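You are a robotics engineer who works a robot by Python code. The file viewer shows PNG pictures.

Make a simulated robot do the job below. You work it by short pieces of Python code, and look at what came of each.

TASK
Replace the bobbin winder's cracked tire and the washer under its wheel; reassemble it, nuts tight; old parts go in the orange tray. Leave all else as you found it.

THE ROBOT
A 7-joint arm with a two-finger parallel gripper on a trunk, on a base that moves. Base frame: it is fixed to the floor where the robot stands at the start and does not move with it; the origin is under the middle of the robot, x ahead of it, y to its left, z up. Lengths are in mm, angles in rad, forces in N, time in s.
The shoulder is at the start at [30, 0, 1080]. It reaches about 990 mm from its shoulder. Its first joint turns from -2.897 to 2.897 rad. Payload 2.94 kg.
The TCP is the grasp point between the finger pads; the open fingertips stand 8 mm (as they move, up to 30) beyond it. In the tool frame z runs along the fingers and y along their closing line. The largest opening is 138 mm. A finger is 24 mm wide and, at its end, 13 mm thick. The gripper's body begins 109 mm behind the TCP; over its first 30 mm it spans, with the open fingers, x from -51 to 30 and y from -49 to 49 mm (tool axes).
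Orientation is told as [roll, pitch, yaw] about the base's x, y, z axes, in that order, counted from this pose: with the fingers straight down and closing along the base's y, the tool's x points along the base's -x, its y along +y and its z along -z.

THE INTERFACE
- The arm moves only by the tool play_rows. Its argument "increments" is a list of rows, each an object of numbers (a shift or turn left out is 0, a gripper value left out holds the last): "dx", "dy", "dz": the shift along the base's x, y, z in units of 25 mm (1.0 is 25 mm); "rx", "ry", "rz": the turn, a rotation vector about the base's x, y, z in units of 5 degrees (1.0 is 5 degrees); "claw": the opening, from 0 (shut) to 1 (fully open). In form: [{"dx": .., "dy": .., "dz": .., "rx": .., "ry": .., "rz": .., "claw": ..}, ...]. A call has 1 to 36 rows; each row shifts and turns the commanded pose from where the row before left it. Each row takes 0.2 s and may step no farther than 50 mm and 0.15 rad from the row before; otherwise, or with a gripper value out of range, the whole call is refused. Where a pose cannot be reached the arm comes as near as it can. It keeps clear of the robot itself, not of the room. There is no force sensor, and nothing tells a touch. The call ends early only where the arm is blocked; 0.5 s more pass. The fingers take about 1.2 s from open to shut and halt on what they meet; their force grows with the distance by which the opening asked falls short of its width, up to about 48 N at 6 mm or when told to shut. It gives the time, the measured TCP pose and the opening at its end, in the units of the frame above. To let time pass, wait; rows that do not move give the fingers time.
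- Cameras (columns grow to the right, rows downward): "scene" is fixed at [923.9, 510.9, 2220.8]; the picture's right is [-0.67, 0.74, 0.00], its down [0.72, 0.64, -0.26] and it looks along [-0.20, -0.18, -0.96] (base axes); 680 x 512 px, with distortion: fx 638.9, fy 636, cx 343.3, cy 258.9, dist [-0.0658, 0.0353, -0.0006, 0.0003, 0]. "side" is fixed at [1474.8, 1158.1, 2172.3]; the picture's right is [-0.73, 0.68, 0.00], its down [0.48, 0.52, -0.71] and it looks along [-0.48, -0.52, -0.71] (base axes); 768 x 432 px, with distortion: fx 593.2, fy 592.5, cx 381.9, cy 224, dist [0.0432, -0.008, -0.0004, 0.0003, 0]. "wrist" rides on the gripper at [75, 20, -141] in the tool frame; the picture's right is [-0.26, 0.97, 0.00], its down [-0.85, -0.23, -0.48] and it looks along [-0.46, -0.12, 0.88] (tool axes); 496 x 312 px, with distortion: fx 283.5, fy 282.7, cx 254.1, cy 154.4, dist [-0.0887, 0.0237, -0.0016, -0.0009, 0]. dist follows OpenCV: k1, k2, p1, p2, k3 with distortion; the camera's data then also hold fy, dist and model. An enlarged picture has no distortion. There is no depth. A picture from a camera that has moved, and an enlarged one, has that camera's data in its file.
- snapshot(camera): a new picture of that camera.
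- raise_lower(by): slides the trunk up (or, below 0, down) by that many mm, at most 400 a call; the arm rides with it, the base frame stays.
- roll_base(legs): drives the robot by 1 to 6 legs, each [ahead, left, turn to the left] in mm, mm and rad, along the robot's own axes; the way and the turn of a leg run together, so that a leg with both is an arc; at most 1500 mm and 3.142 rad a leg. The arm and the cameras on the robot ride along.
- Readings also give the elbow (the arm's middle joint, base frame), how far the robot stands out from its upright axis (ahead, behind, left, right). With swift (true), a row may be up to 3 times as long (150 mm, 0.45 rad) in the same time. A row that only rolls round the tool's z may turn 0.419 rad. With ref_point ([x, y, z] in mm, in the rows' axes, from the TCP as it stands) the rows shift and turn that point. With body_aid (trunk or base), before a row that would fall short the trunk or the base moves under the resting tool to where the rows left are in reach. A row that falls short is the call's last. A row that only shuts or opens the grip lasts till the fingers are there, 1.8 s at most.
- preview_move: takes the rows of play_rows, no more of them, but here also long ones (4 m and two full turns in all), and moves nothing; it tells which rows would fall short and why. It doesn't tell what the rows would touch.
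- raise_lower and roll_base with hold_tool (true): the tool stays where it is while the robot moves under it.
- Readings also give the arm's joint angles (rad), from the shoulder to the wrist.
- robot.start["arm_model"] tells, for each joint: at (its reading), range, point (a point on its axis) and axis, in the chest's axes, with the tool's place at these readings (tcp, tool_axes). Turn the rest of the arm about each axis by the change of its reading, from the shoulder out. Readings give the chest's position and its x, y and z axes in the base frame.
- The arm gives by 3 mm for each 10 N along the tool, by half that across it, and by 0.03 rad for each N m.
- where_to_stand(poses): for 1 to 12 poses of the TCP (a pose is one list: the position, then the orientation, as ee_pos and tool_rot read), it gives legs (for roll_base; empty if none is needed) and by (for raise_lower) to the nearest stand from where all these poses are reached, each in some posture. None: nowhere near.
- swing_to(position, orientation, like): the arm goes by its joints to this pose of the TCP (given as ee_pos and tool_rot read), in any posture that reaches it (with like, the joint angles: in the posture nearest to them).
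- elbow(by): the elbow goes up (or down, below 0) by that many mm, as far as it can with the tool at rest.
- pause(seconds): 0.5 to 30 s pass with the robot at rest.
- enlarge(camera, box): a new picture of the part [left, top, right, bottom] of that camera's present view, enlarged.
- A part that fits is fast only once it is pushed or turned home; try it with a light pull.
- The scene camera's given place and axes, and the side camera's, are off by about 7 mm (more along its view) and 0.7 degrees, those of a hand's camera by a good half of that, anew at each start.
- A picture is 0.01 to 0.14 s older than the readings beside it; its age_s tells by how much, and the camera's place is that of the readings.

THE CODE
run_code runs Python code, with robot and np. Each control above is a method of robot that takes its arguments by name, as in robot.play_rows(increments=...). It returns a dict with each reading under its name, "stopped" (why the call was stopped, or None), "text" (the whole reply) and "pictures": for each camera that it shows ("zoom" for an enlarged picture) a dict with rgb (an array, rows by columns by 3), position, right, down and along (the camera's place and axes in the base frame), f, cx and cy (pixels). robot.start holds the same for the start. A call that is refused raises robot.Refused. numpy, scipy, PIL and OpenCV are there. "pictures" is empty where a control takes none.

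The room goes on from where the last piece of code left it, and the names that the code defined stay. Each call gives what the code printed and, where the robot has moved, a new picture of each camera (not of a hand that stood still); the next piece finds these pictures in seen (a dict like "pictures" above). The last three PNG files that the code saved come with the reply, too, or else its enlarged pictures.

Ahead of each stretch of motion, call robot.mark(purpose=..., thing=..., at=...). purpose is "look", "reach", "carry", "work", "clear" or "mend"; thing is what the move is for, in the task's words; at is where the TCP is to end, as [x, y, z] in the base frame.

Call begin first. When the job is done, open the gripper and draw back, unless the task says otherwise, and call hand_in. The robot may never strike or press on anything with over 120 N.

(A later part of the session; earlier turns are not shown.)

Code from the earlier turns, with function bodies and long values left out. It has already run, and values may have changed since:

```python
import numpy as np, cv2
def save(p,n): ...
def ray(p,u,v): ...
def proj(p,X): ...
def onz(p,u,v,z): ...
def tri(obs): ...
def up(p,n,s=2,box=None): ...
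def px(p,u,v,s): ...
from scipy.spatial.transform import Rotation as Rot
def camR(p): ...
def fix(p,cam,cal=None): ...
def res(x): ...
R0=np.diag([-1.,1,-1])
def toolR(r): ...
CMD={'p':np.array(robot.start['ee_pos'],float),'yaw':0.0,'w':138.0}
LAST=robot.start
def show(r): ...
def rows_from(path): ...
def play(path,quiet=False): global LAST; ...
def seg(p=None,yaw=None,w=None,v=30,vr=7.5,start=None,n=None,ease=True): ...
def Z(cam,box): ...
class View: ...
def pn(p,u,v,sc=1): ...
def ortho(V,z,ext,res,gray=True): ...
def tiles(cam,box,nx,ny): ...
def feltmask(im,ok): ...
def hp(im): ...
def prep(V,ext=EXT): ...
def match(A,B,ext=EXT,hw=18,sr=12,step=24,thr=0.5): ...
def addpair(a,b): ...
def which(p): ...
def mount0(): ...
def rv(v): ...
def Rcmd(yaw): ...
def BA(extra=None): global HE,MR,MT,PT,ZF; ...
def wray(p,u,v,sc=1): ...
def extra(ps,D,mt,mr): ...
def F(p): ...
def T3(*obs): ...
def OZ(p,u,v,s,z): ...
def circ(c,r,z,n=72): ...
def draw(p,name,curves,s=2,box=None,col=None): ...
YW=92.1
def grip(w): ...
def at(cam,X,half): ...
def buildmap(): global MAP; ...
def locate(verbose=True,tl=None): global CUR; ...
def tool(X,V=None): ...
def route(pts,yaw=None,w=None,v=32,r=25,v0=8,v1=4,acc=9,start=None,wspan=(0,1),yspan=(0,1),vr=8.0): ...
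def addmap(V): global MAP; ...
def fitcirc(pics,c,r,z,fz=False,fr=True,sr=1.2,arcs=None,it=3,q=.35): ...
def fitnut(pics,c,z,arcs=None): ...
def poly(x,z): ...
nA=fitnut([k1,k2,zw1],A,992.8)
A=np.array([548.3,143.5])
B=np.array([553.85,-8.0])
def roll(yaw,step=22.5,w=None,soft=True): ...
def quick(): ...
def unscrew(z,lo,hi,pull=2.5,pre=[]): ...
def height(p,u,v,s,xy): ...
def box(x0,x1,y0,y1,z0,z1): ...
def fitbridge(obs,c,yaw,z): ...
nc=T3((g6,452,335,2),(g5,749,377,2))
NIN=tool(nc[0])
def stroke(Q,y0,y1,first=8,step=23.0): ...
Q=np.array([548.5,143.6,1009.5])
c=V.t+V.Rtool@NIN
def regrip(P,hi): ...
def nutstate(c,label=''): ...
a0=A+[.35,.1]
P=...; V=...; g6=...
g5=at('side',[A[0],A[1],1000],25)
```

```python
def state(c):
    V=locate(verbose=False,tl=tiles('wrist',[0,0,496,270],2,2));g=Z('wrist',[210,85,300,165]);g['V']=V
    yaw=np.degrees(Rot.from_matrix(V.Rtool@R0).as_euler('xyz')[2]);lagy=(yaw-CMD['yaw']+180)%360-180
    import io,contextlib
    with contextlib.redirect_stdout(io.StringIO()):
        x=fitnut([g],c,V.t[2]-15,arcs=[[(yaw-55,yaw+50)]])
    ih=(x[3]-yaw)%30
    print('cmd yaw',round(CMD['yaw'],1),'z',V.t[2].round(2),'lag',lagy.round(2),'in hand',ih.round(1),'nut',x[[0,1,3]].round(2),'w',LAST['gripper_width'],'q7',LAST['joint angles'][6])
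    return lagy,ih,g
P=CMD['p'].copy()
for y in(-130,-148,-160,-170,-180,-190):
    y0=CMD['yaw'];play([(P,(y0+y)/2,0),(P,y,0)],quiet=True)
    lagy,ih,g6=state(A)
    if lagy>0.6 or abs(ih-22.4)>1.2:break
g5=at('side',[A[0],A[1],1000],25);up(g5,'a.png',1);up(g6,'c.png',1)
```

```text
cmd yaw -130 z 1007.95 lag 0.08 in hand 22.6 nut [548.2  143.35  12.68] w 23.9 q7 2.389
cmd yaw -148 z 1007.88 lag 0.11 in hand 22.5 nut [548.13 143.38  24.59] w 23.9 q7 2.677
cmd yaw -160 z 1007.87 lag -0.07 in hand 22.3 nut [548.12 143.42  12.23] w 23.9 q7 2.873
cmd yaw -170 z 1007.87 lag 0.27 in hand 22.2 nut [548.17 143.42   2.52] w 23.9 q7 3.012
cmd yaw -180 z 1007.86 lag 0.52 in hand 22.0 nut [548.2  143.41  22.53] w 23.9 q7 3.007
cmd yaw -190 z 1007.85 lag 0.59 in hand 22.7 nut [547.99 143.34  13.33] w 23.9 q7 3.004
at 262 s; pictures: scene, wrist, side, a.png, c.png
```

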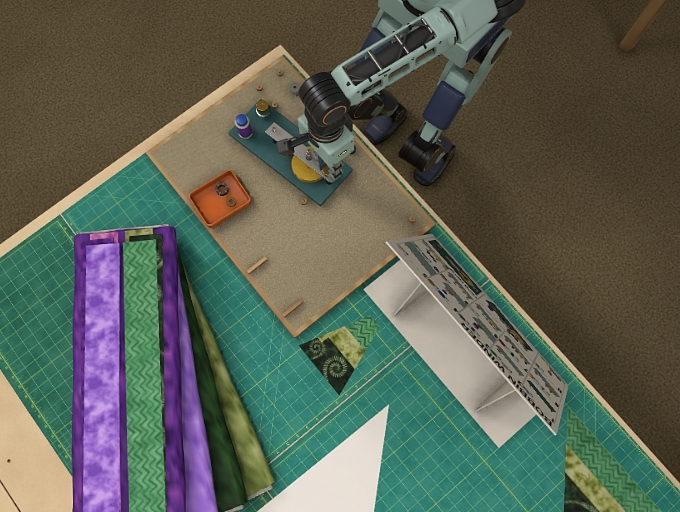

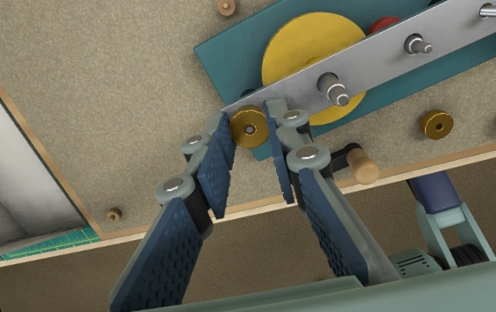

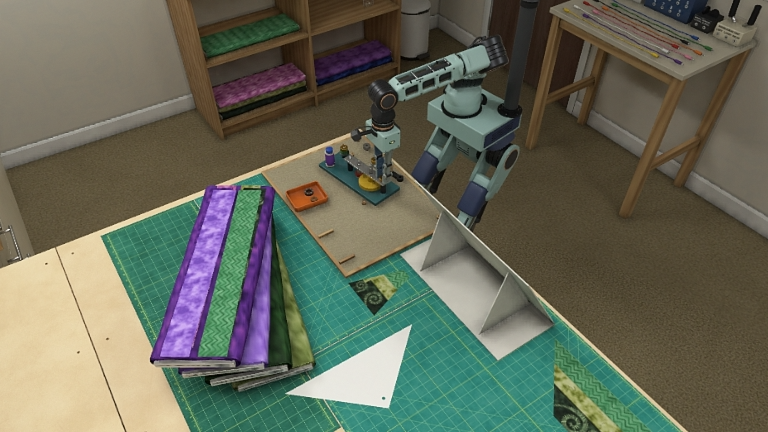

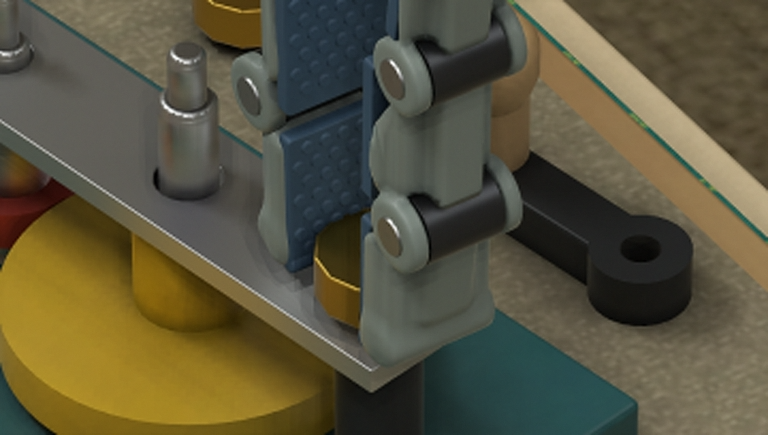

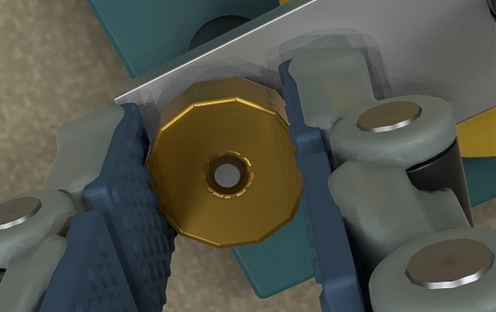

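```python
P=np.r_[A+[.35,.1],1006.6]
w=regrip(P,-9.5);print(w)
lagy,ih,g6=state(A);l0=lagy
for y in(-17,-25,-33,-41,-50,-60):
    play([(P,y,0)],quiet=True)
    lagy,ih,g6=state(A)
    if lagy-l0>0.9 or abs(ih-22.4)>1.5:break
g5=at('side',[A[0],A[1],1000],25);up(g5,'a.png',1);up(g6,'c.png',1)
k3=at('scene',[551,68,985],75);up(k3,'b.png',1)
```

```text
23.9
cmd yaw -9.5 z 1008.21 lag 0.22 in hand 22.8 nut [548.33 143.68  13.54] w 23.9 q7 0.173
cmd yaw -17 z 1008.19 lag 0.79 in hand 23.1 nut [548.4  143.71   6.87] w 23.9 q7 0.271
cmd yaw -25 z 1008.2 lag 0.8 in hand 23.8 nut [548.36 143.74  29.64] w 24.3 q7 0.4
cmd yaw -33 z 1008.21 lag 1.15 in hand 25.4 nut [548.35 143.69  23.57] w 24.3 q7 0.524
at 268 s; pictures: scene, wrist, side, a.png, c.png, b.png
```

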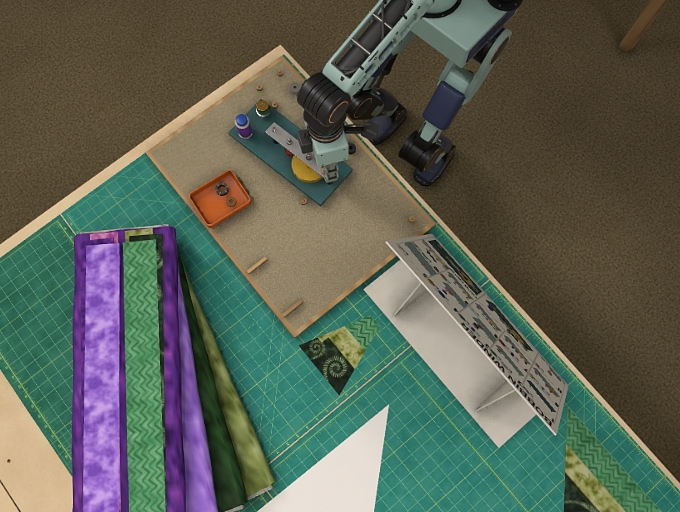

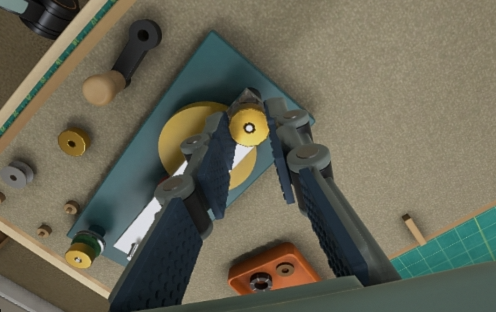

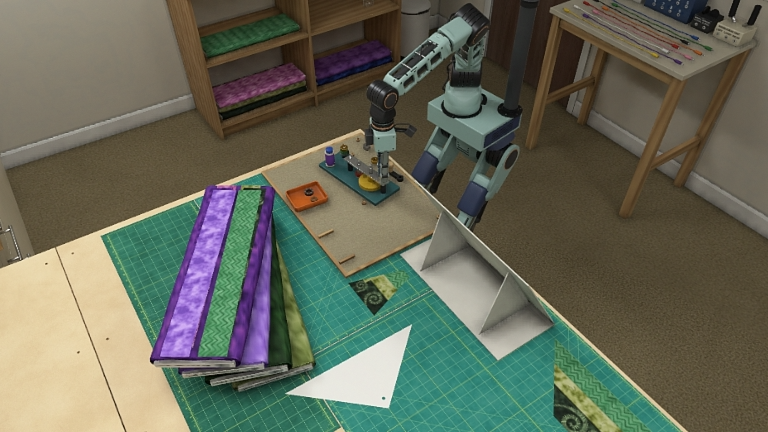

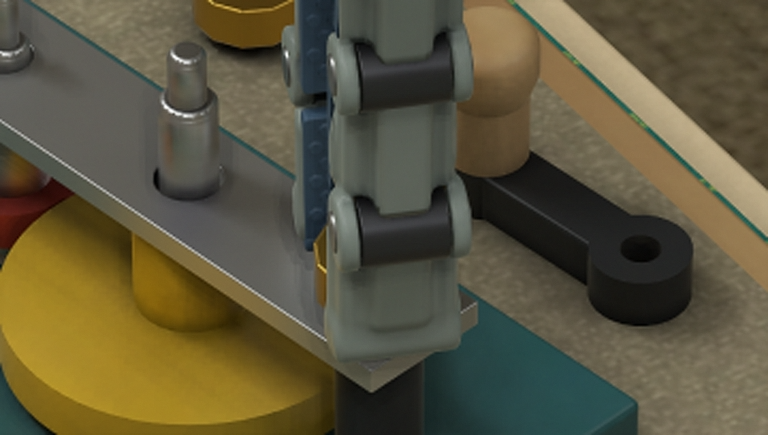

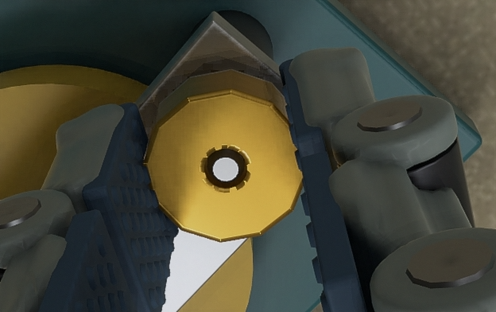

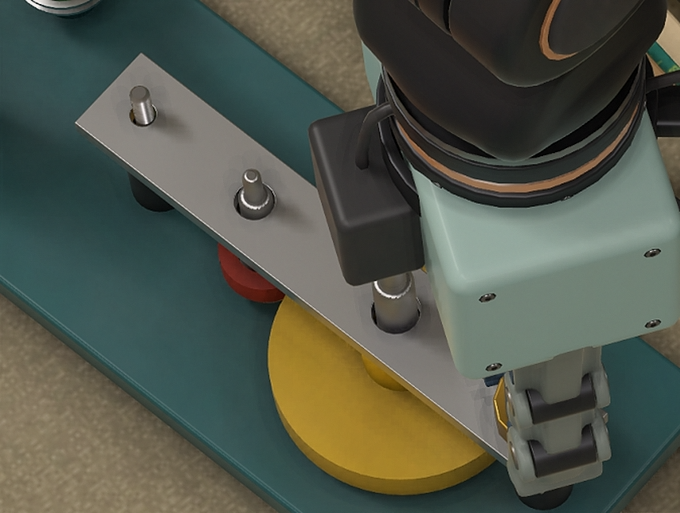

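```python
ih0=ih
for y in(-40,-47,-54):
    play([(P,y,0)],quiet=True)
    lagy,ih,g6=state(A)
    d=(ih-ih0+15)%30-15;ih0=ih
    if d>4.0:break
up(g6,'c.png',1)
```

```text
cmd yaw -40 z 1008.27 lag 0.76 in hand 2.3 nut [548.02 143.92  23.05] w 25.4 q7 0.641
at 268 s; pictures: scene, wrist, side, c.png
```

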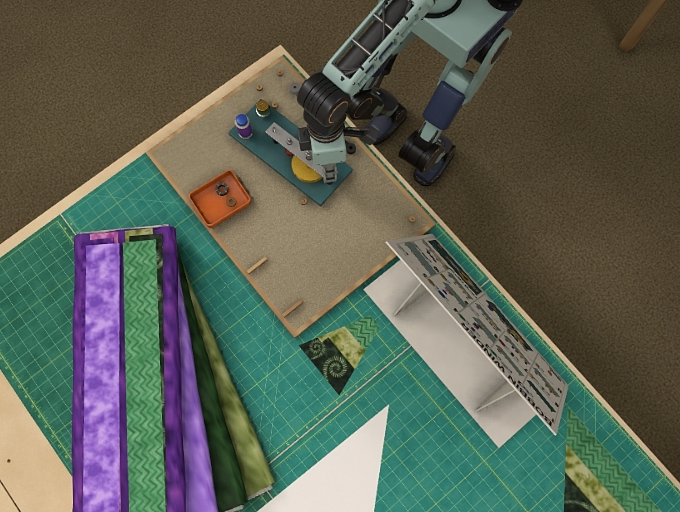

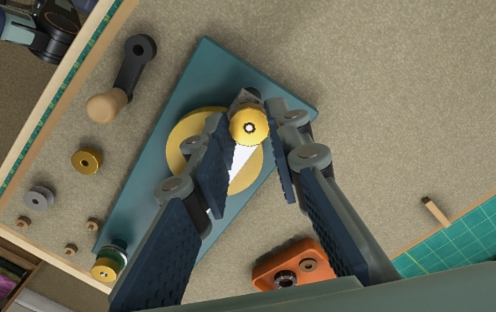

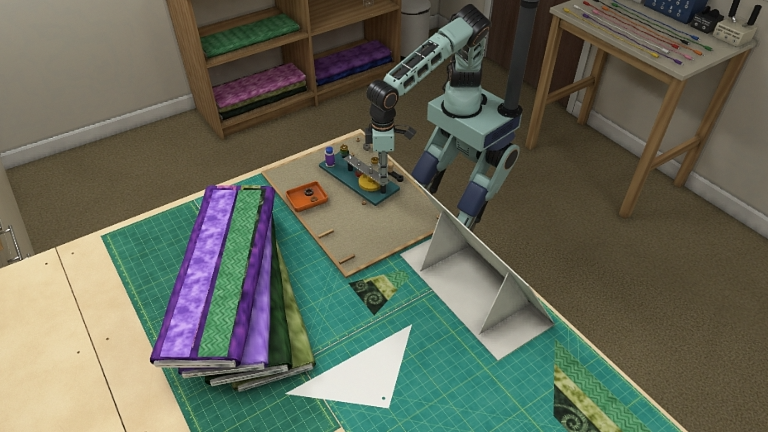

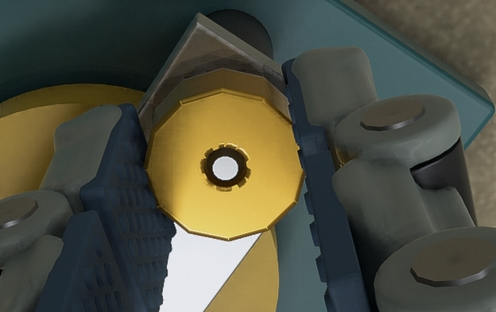

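```python
k7=at('scene',[458,5,925],25);k8=at('side',[458,5,925],22)
nb=fitcirc([k7,k8],[458.1,4.6],3.5,930.3,fz=False,sr=1.0);nn=fitnut([k7,k8],nb,930.4)
robot.mark(purpose='clear',thing='second bridge nut',at=[A[0],A[1],1040])
grip(36)
NB=(nb[:2]+nn[:2])/2
robot.mark(purpose='reach',thing='bridge nut',at=[NB[0],NB[1],944.7])
P=CMD['p'].copy()
path=route([[P[0],P[1],1056],[NB[0]+.2,NB[1],1052],[NB[0]+.2,NB[1],944.2]],yaw=YW,r=[20,50],v1=3,yspan=(.08,.85))
print(len(path),robot.preview_move(increments=rows_from(path))['text'])
play(path)
V=locate()
g6=Z('wrist',[200,85,310,165]);g6['V']=V;up(g6,'b.png',1)
k7=at('scene',[A[0],A[1],990],25);k8=at('side',[A[0],A[1],990],22);up(k8,'a.png',1)
print('nut A');xa=fitnut([k7,k8],A,992.8);print(T3((k7,340,256,1),(k8,384,217,1)))
xh=fitcirc([g6],NB,3.4,930.3,sr=.9);print(tool([xh[0],xh[1],930.3]))
draw(k8,'a.png',[poly(nA,992.8),poly(nA,982.8)],2)
```

```text
circle [458.68   4.66   3.19 930.3 ] n 220 med 0.152
nut [459.     4.88  12.55  24.49] med 0.198
t 268.7 pos [548.6, 142.4, 1007.0] rot [0.001, 0.001, -0.694] w 36.1 q [-0.787, 0.611, -0.784, 1.461, 0.442, 1.253, 0.649] chest [-0.7, -0.4, 1079.0] stop None | cmd [ 548.65  143.6  1006.6 ] -40 36
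22 every row is in reach
t 273.4 pos [459.1, 5.3, 945.9] rot [0.002, 0.001, 1.602] w 36.1 q [-0.414, 0.326, -0.471, 1.963, 0.187, 0.895, -1.756] chest [-0.6, -0.4, 1078.9] stop None | cmd [459.04   4.77 944.2 ] 92.1 36.0
located n 109 res 0.17 tcp [458.85   5.38 945.79] read [459.1   5.3 945.9] cmd [459.04   4.77 944.2 ] tilt [0.8 0.9] yaw 91.79 tip [458.83   5.36 920.79]
nut A
nut [548.49 143.49  12.5   22.37] med 0.036
(array([547.38, 142.57, 988.04]), array([0.44, 0.44]))
circle [458.26   4.2    3.49 930.3 ] n 108 med 0.113
[ 1.15  0.61 15.5 ]
at 273 s; pictures: scene, wrist, side, b.png, a.png
```

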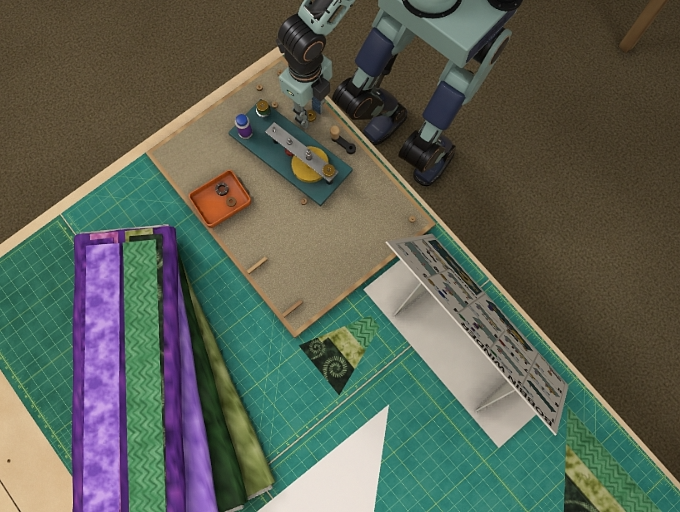

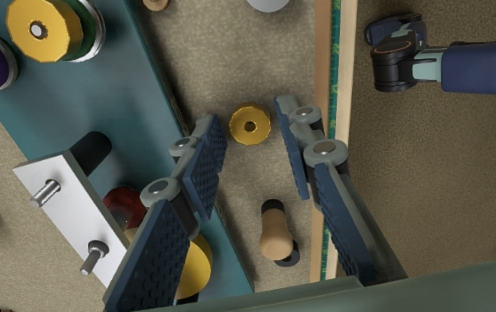

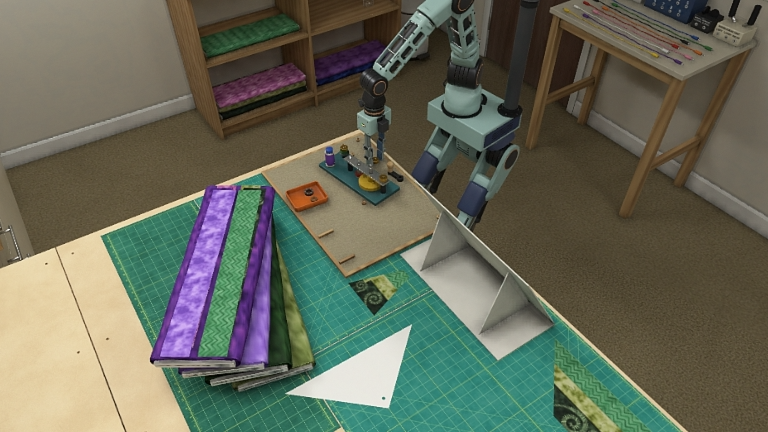

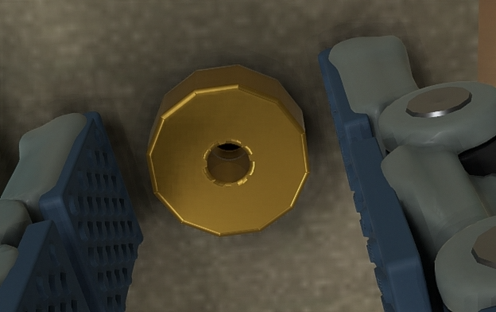

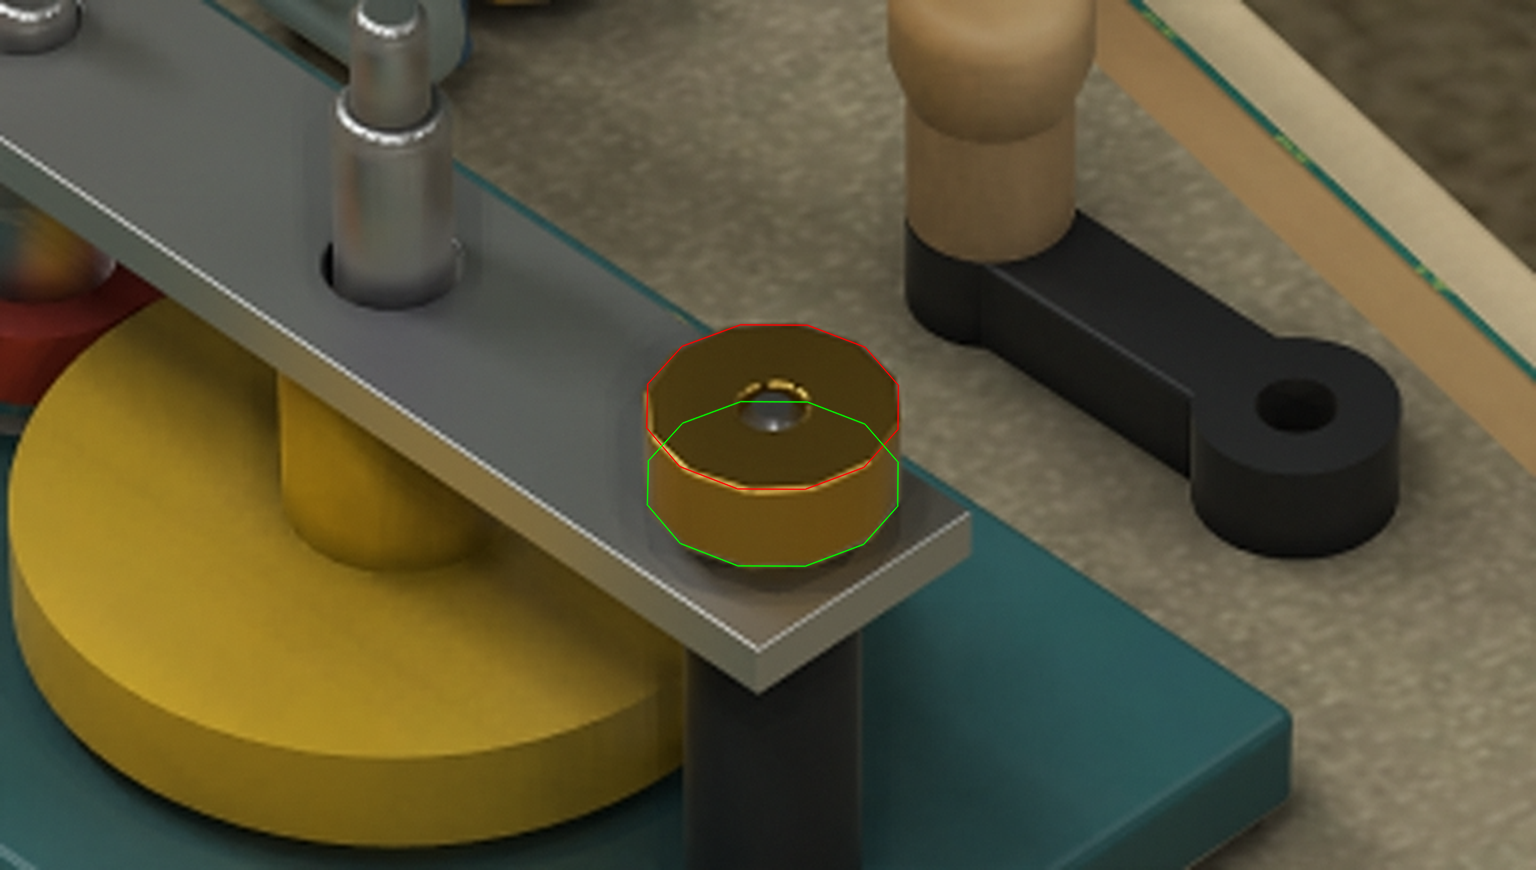

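```python
Q=CMD['p']+[-.5,-1.1,-.8]
play([(Q,YW,31),(Q,YW,0)])
V=quick()
g6=Z('wrist',[200,85,310,165]);g6['V']=V
x=fitnut([g6],xh,930.3,arcs=[[(40,140)]]);xh=fitcirc([g6],xh,3.4,930.3,sr=.9);NIN=tool([xh[0],xh[1],930.3]);print(NIN)
robot.mark(purpose='carry',thing='bridge nut',at=[B[0],B[1],1012])
off=Rcmd(177.1)@NIN;b0=B+[.3,.1]-off[:2]
path=route([[Q[0],Q[1],1040],[b0[0],b0[1],1040],[b0[0],b0[1],1024]],yaw=177.1,r=[45,12],v0=4,v1=3,yspan=(.15,.95))
play(path)
V=locate()
g5=at('side',[B[0],B[1],1000],25);up(g5,'a.png',1)
g6=Z('wrist',[210,85,300,165]);g6['V']=V;up(g6,'b.png',2)
c=V.t+V.Rtool@NIN;print(c)
xh=fitcirc([g6],c,3.4,c[2],sr=.9);x=fitnut([g6],c,c[2],arcs=[[(122,227)]])
```

```text
t 274.3 pos [459.8, 3.3, 943.1] rot [0.0, 0.001, 1.61] w 23.9 q [-0.408, 0.328, -0.469, 1.963, 0.188, 0.895, -1.768] chest [-0.8, -0.3, 1079.0] stop None | cmd [458.54   3.67 943.4 ] 92.1 0
located n 110 res 0.17 tcp [458.62   4.15 945.28] read [459.8   3.3 943.1] cmd [458.54   3.67 943.4 ] tilt [0.7 0.5] yaw 92.27 tip [458.6    4.14 920.28]
nut [458.49   4.22  12.25  25.43] med 0.016
circle [458.51   4.02   3.48 930.3 ] n 108 med 0.106
[ 0.12  0.1  14.98]
t 277.4 pos [554.9, -9.9, 1025.5] rot [0.001, 0.003, 3.087] w 23.9 q [0.202, 0.45, 0.258, 1.496, -0.12, 1.208, -3.012] chest [-0.6, -0.5, 1079.1] stop None | cmd [ 554.04   -7.79 1024.  ] 177.1 0.0
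located n 467 res 0.37 tcp [ 553.75   -8.04 1025.83] read [ 554.9   -9.9 1025.5] cmd [ 554.04   -7.79 1024.  ] tilt [1.2 2.6] yaw 176.9 tip [ 553.81   -8.07 1000.83]
[ 553.89783852   -8.16789412 1010.85477775]
circle [ 553.57   -8.21    3.73 1010.85] n 87 med 0.063
nut [553.87  -8.18  12.48  19.69] med 0.02
at 277 s; pictures: scene, wrist, side, a.png, b.png
```

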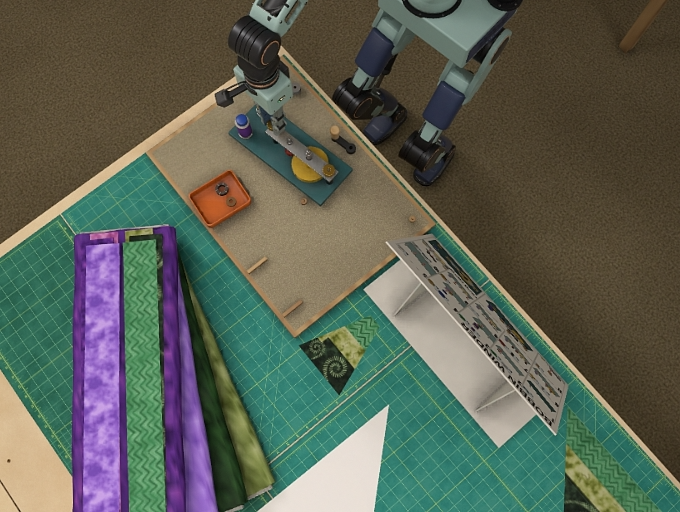

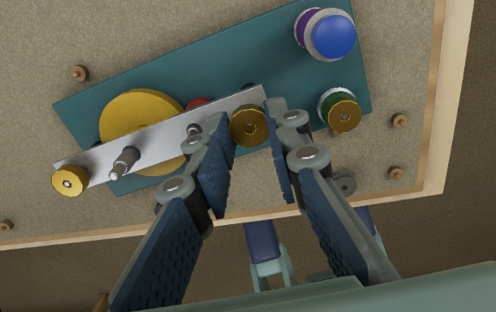

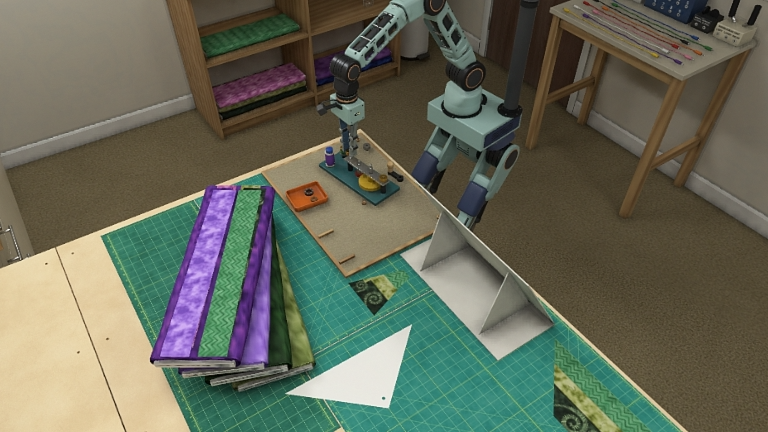

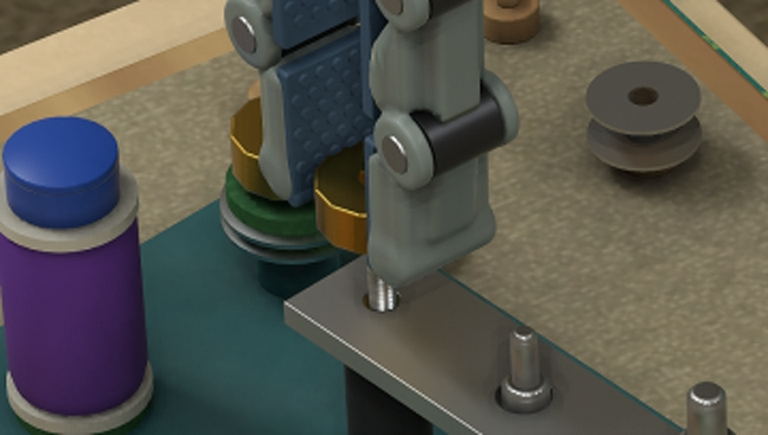

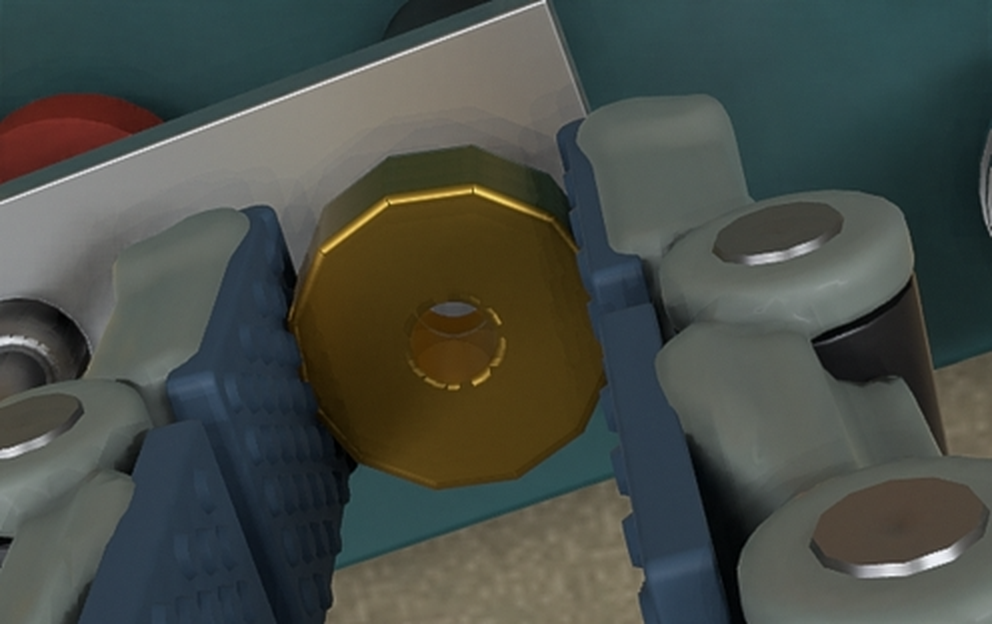

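```python
P=CMD['p']+[0,.1,0]
play([(P+[0,0,dz],177.1,0) for dz in(-1.5,-3,-5,-7,-9.5)])
V=quick();c=V.t+V.Rtool@NIN;print('nut',c.round(2),'lag',(V.t[2]-CMD['p'][2]).round(2))
assert c[2]<1002.3
play([(P+[0,0,dz],177.1,0) for dz in(-12,-14,-15.6)])
V=quick();c=V.t+V.Rtool@NIN;print('nut',c.round(2),'lag',(V.t[2]-CMD['p'][2]).round(2))
assert c[2]<997.3
robot.mark(purpose='work',thing='bridge nut',at=[B[0],B[1],1007])
Q=np.r_[B+[.3,.2],CMD['p'][2]-.1]
play(stroke(Q,177.1,-182.9))
V=quick();c=V.t+V.Rtool@NIN;print('nut',c.round(2),'lag',(V.t[2]-CMD['p'][2]).round(2))
g6=Z('wrist',[210,85,300,165]);g6['V']=V;up(g6,'c.png',1)
```

```text
t 278.7 pos [555.1, -7.1, 1015.2] rot [0.0, 0.003, 3.085] w 23.9 q [0.199, 0.459, 0.255, 1.511, -0.12, 1.183, -3.011] chest [-0.6, -0.4, 1079.0] stop None | cmd [ 554.04   -7.69 1014.5 ] 177.1 0
located n 442 res 0.36 tcp [ 553.63   -7.49 1015.85] read [ 555.1   -7.1 1015.2] cmd [ 554.04   -7.69 1014.5 ] tilt [-1.   1.9] yaw 176.79 tip [553.68  -7.47 990.85]
nut [ 553.78   -7.58 1000.87] lag 1.35
t 279.6 pos [554.2, -8.2, 1012.4] rot [0.001, 0.003, 3.085] w 23.9 q [0.197, 0.463, 0.253, 1.518, -0.126, 1.173, -3.007] chest [-1.0, -0.6, 1079.1] stop None | cmd [ 554.04   -7.69 1008.4 ] 177.1 0
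located n 428 res 0.35 tcp [ 553.69   -7.9  1012.01] read [ 554.2   -8.2 1012.4] cmd [ 554.04   -7.69 1008.4 ] tilt [1.6 2.6] yaw 176.76 tip [553.75  -7.94 987.01]
nut [553.84  -8.03 997.03] lag 3.61
t 283.6 pos [554.4, -8.9, 1009.9] rot [0.001, 0.001, 3.089] w 23.9 q [-0.635, 0.646, -0.981, 1.517, 0.548, 1.274, 2.78] chest [-0.5, -0.4, 1080.1] stop None | cmd [ 554.15   -7.8  1008.3 ] -182.9 0
located n 417 res 0.37 tcp [ 553.75   -7.92 1011.03] read [ 554.4   -8.9 1009.9] cmd [ 554.15   -7.8  1008.3 ] tilt [ 0.2 -0. ] yaw 177.13 tip [553.75  -7.93 986.03]
nut [553.86  -8.03 996.05] lag 2.73
at 284 s; pictures: scene, wrist, side, c.png
```

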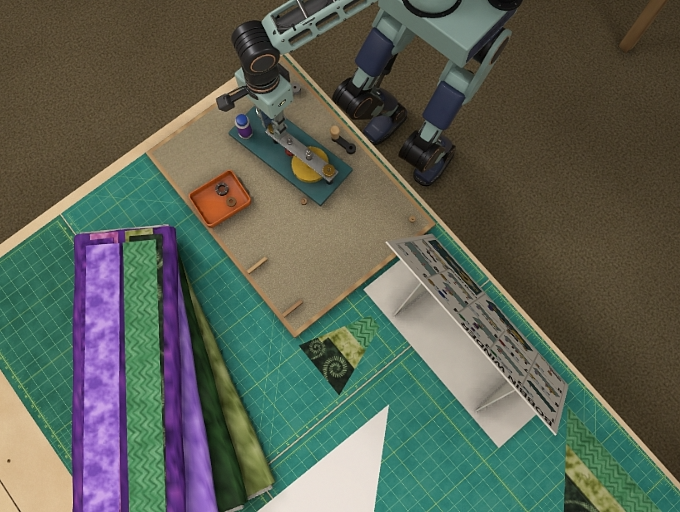

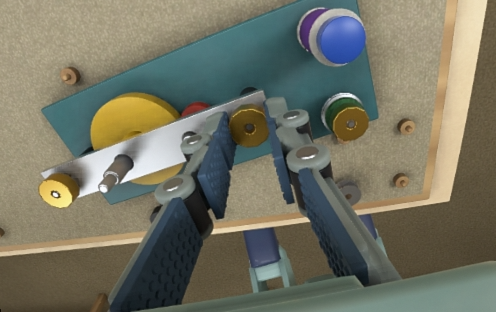

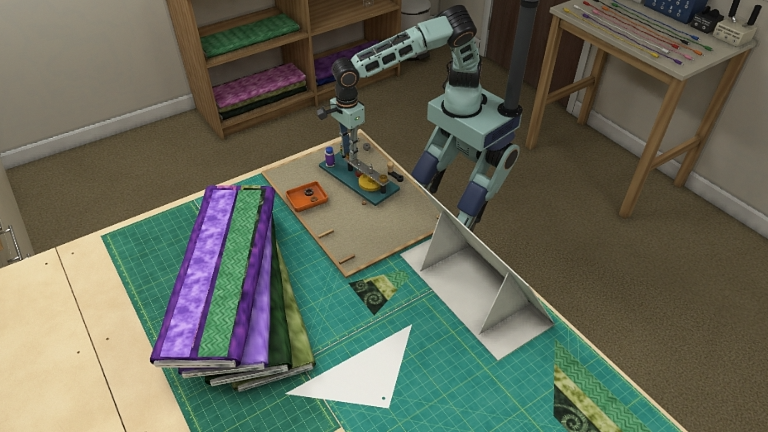

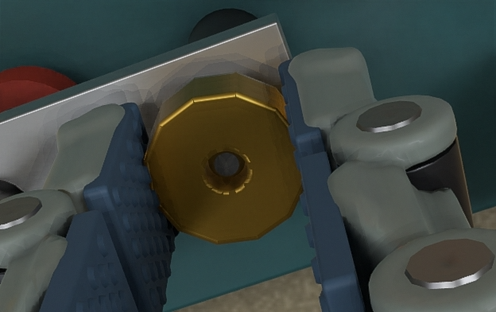

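```python
b0=B+[.3,.2]
for z in(1009.0,1008.0,1007.0):
    P=np.r_[b0,z];w=regrip(P,177.1)
    play(stroke(P-[0,0,.8],177.1,-182.9),quiet=True)
    lagy,ih,g6=state(B)
P=np.r_[b0,1006.4]
print(regrip(P,132.1));lagy,ih,g6=state(B)
play([(P,y,0) for y in(124,114,104,96)],quiet=True)
lagy,ih,g6=state(B)
up(g6,'c.png',1)
```

```text
cmd yaw -182.9 z 1009.36 lag -0.17 in hand 22.1 nut [553.6   -7.94  19.07] w 24.1 q7 2.787
cmd yaw -182.9 z 1009.23 lag 0.03 in hand 22.2 nut [553.89  -8.06  19.34] w 23.7 q7 2.786
cmd yaw -182.9 z 1006.76 lag -0.11 in hand 22.1 nut [553.34  -7.84  19.13] w 23.8 q7 2.78
23.9
cmd yaw 132.1 z 1008.15 lag 0.14 in hand 7.3 nut [553.95  -8.28  19.53] w 23.9 q7 -2.271
cmd yaw 96 z 1008.07 lag 0.92 in hand 9.1 nut [553.7   -7.78  16.04] w 24.5 q7 -1.693
at 317 s; pictures: scene, wrist, side, c.png
```

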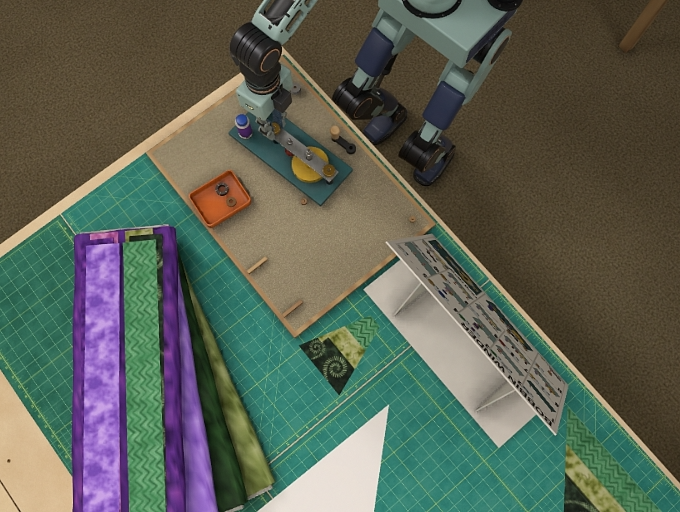

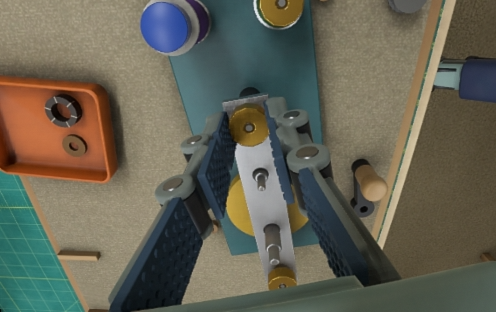

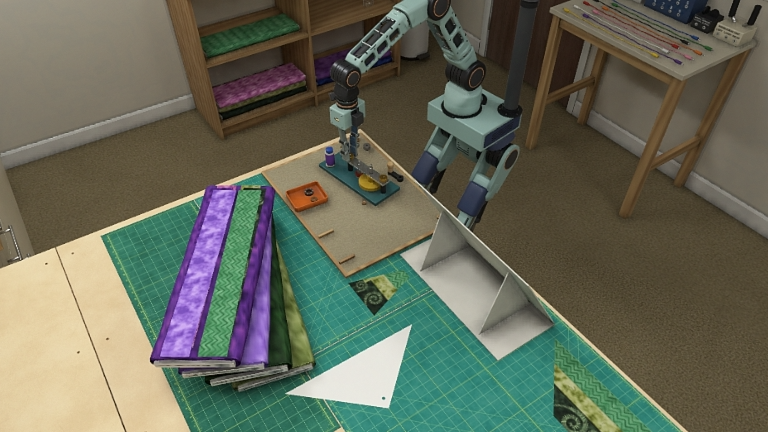

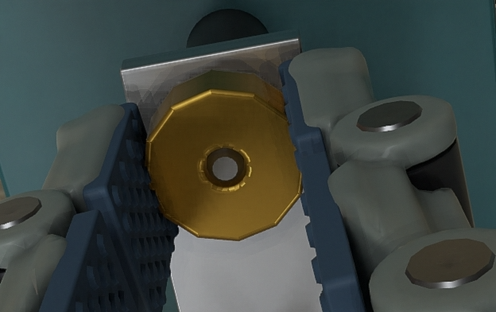

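```python
ih0=ih
for y in(89,82,75,68):
    play([(P,y,0)],quiet=True)
    lagy,ih,g6=state(B)
    d=(ih-ih0+15)%30-15;ih0=ih
    if d>4.5:break
k7=at('scene',[430.6,-67,930],25);k8=at('side',[430.6,-67,930],22);up(k8,'a.png',1);up(k7,'b.png',1)
```

```text
cmd yaw 89 z 1008.02 lag 1.25 in hand 9.9 nut [553.65  -7.82  10.15] w 24.5 q7 -1.585
cmd yaw 82 z 1008.03 lag 1.36 in hand 11.8 nut [553.63  -7.91   5.17] w 24.7 q7 -1.471
cmd yaw 75 z 1008.04 lag 0.85 in hand 19.5 nut [553.67  -8.13   5.33] w 25.7 q7 -1.347
at 319 s; pictures: scene, wrist, side, a.png, b.png
```

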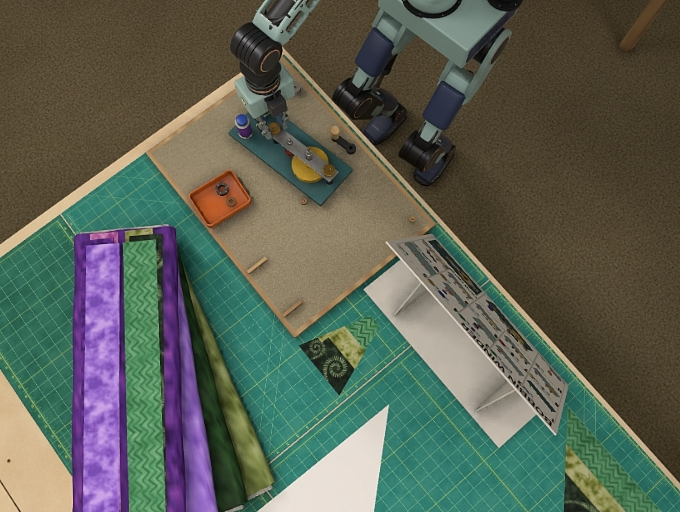

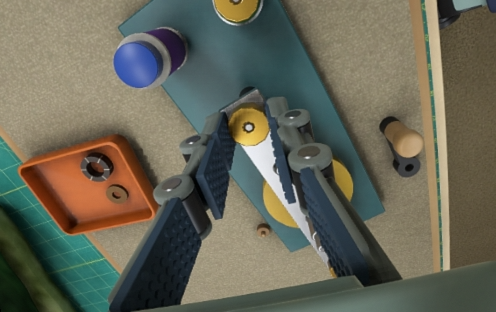

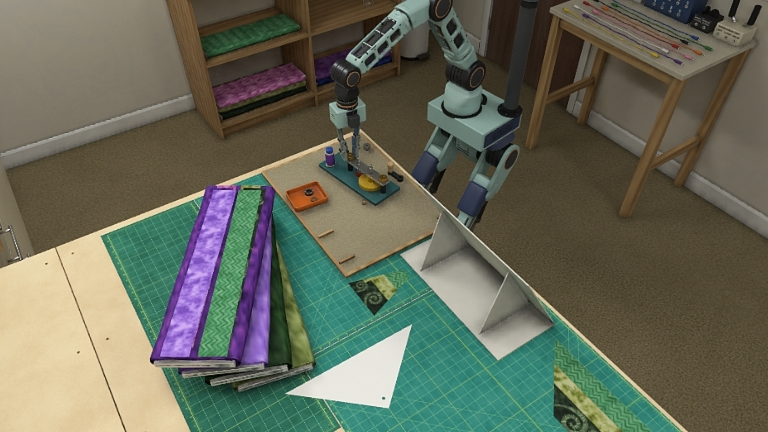

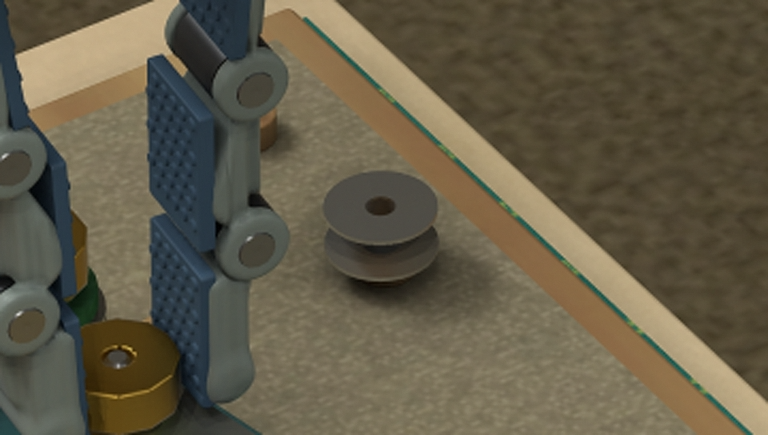

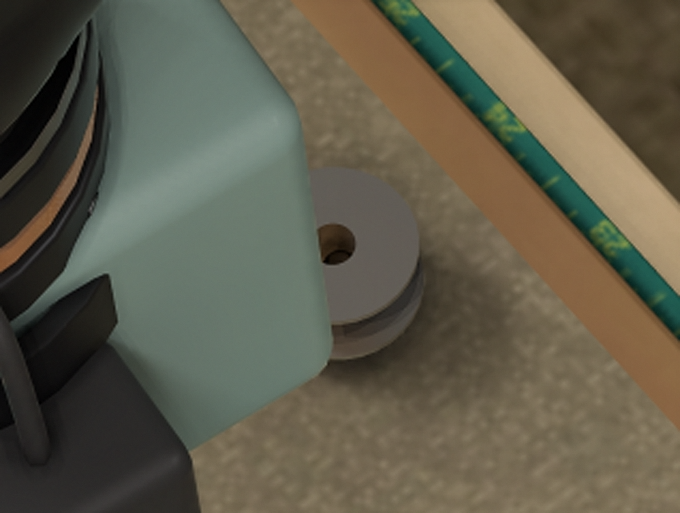

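```python
bb=fitcirc([k7,k8],[430.6,-67.1],12.5,933.4,fz=True,arcs=[[(95,240)],[(130,310)]])
bh=fitcirc([k7,k8],bb,3.35,bb[3],sr=.8,arcs=[[(60,250)],None])
robot.mark(purpose='clear',thing='bridge nut',at=[B[0],B[1],1035])
grip(36)
robot.mark(purpose='reach',thing='bobbin',at=[bh[0],bh[1],945])
P=CMD['p'].copy()
path=route([[P[0],P[1],1040],[bh[0]+.4,bh[1]-.2,1035],[bh[0]+.4,bh[1]-.2,944.2]],yaw=YW,w=38,r=[16,50],v1=3,yspan=(.2,.7),wspan=(.3,.6))
play(path)
V=locate()
g6=Z('wrist',[200,85,310,165]);g6['V']=V;up(g6,'b.png',1)
xh=fitcirc([g6],bh,3.35,bh[3],sr=.9);print(tool([xh[0],xh[1],xh[3]]))
k9=at('scene',[551,68,985],75);k10=at('side',[551,68,975],60);up(k9,'a.png',2);up(k10,'c.png',2)
```

```text
circle [431.45 -67.18  12.61 933.85] n 109 med 0.077
circle [431.47 -67.21   3.29 933.85] n 184 med 0.071
t 319.9 pos [555.3, -6.9, 1007.9] rot [-0.001, 0.0, 1.31] w 36.3 q [-0.014, 0.456, -0.037, 1.524, 0.016, 1.162, -1.335] chest [-1.0, 0.6, 1079.2] stop None | cmd [ 554.15   -7.8  1006.4 ] 75 36
t 322.4 pos [431.7, -67.4, 945.6] rot [0.001, 0.001, 1.608] w 37.2 q [0.136, 0.244, -0.035, 2.039, 0.01, 0.86, -1.784] chest [-1.0, 0.6, 1079.2] stop None | cmd [431.87 -67.41 944.2 ] 92.1 38.0
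located n 170 res 0.26 tcp [431.37 -66.67 945.77] read [431.7 -67.4 945.6] cmd [431.87 -67.41 944.2 ] tilt [-0.1 -0.2] yaw 92.11 tip [431.37 -66.67 920.77]
circle [431.4  -67.23   3.36 933.85] n 120 med 0.025
[ 0.56 -0.   11.92]
at 322 s; pictures: scene, wrist, side, b.png, a.png, c.png
```

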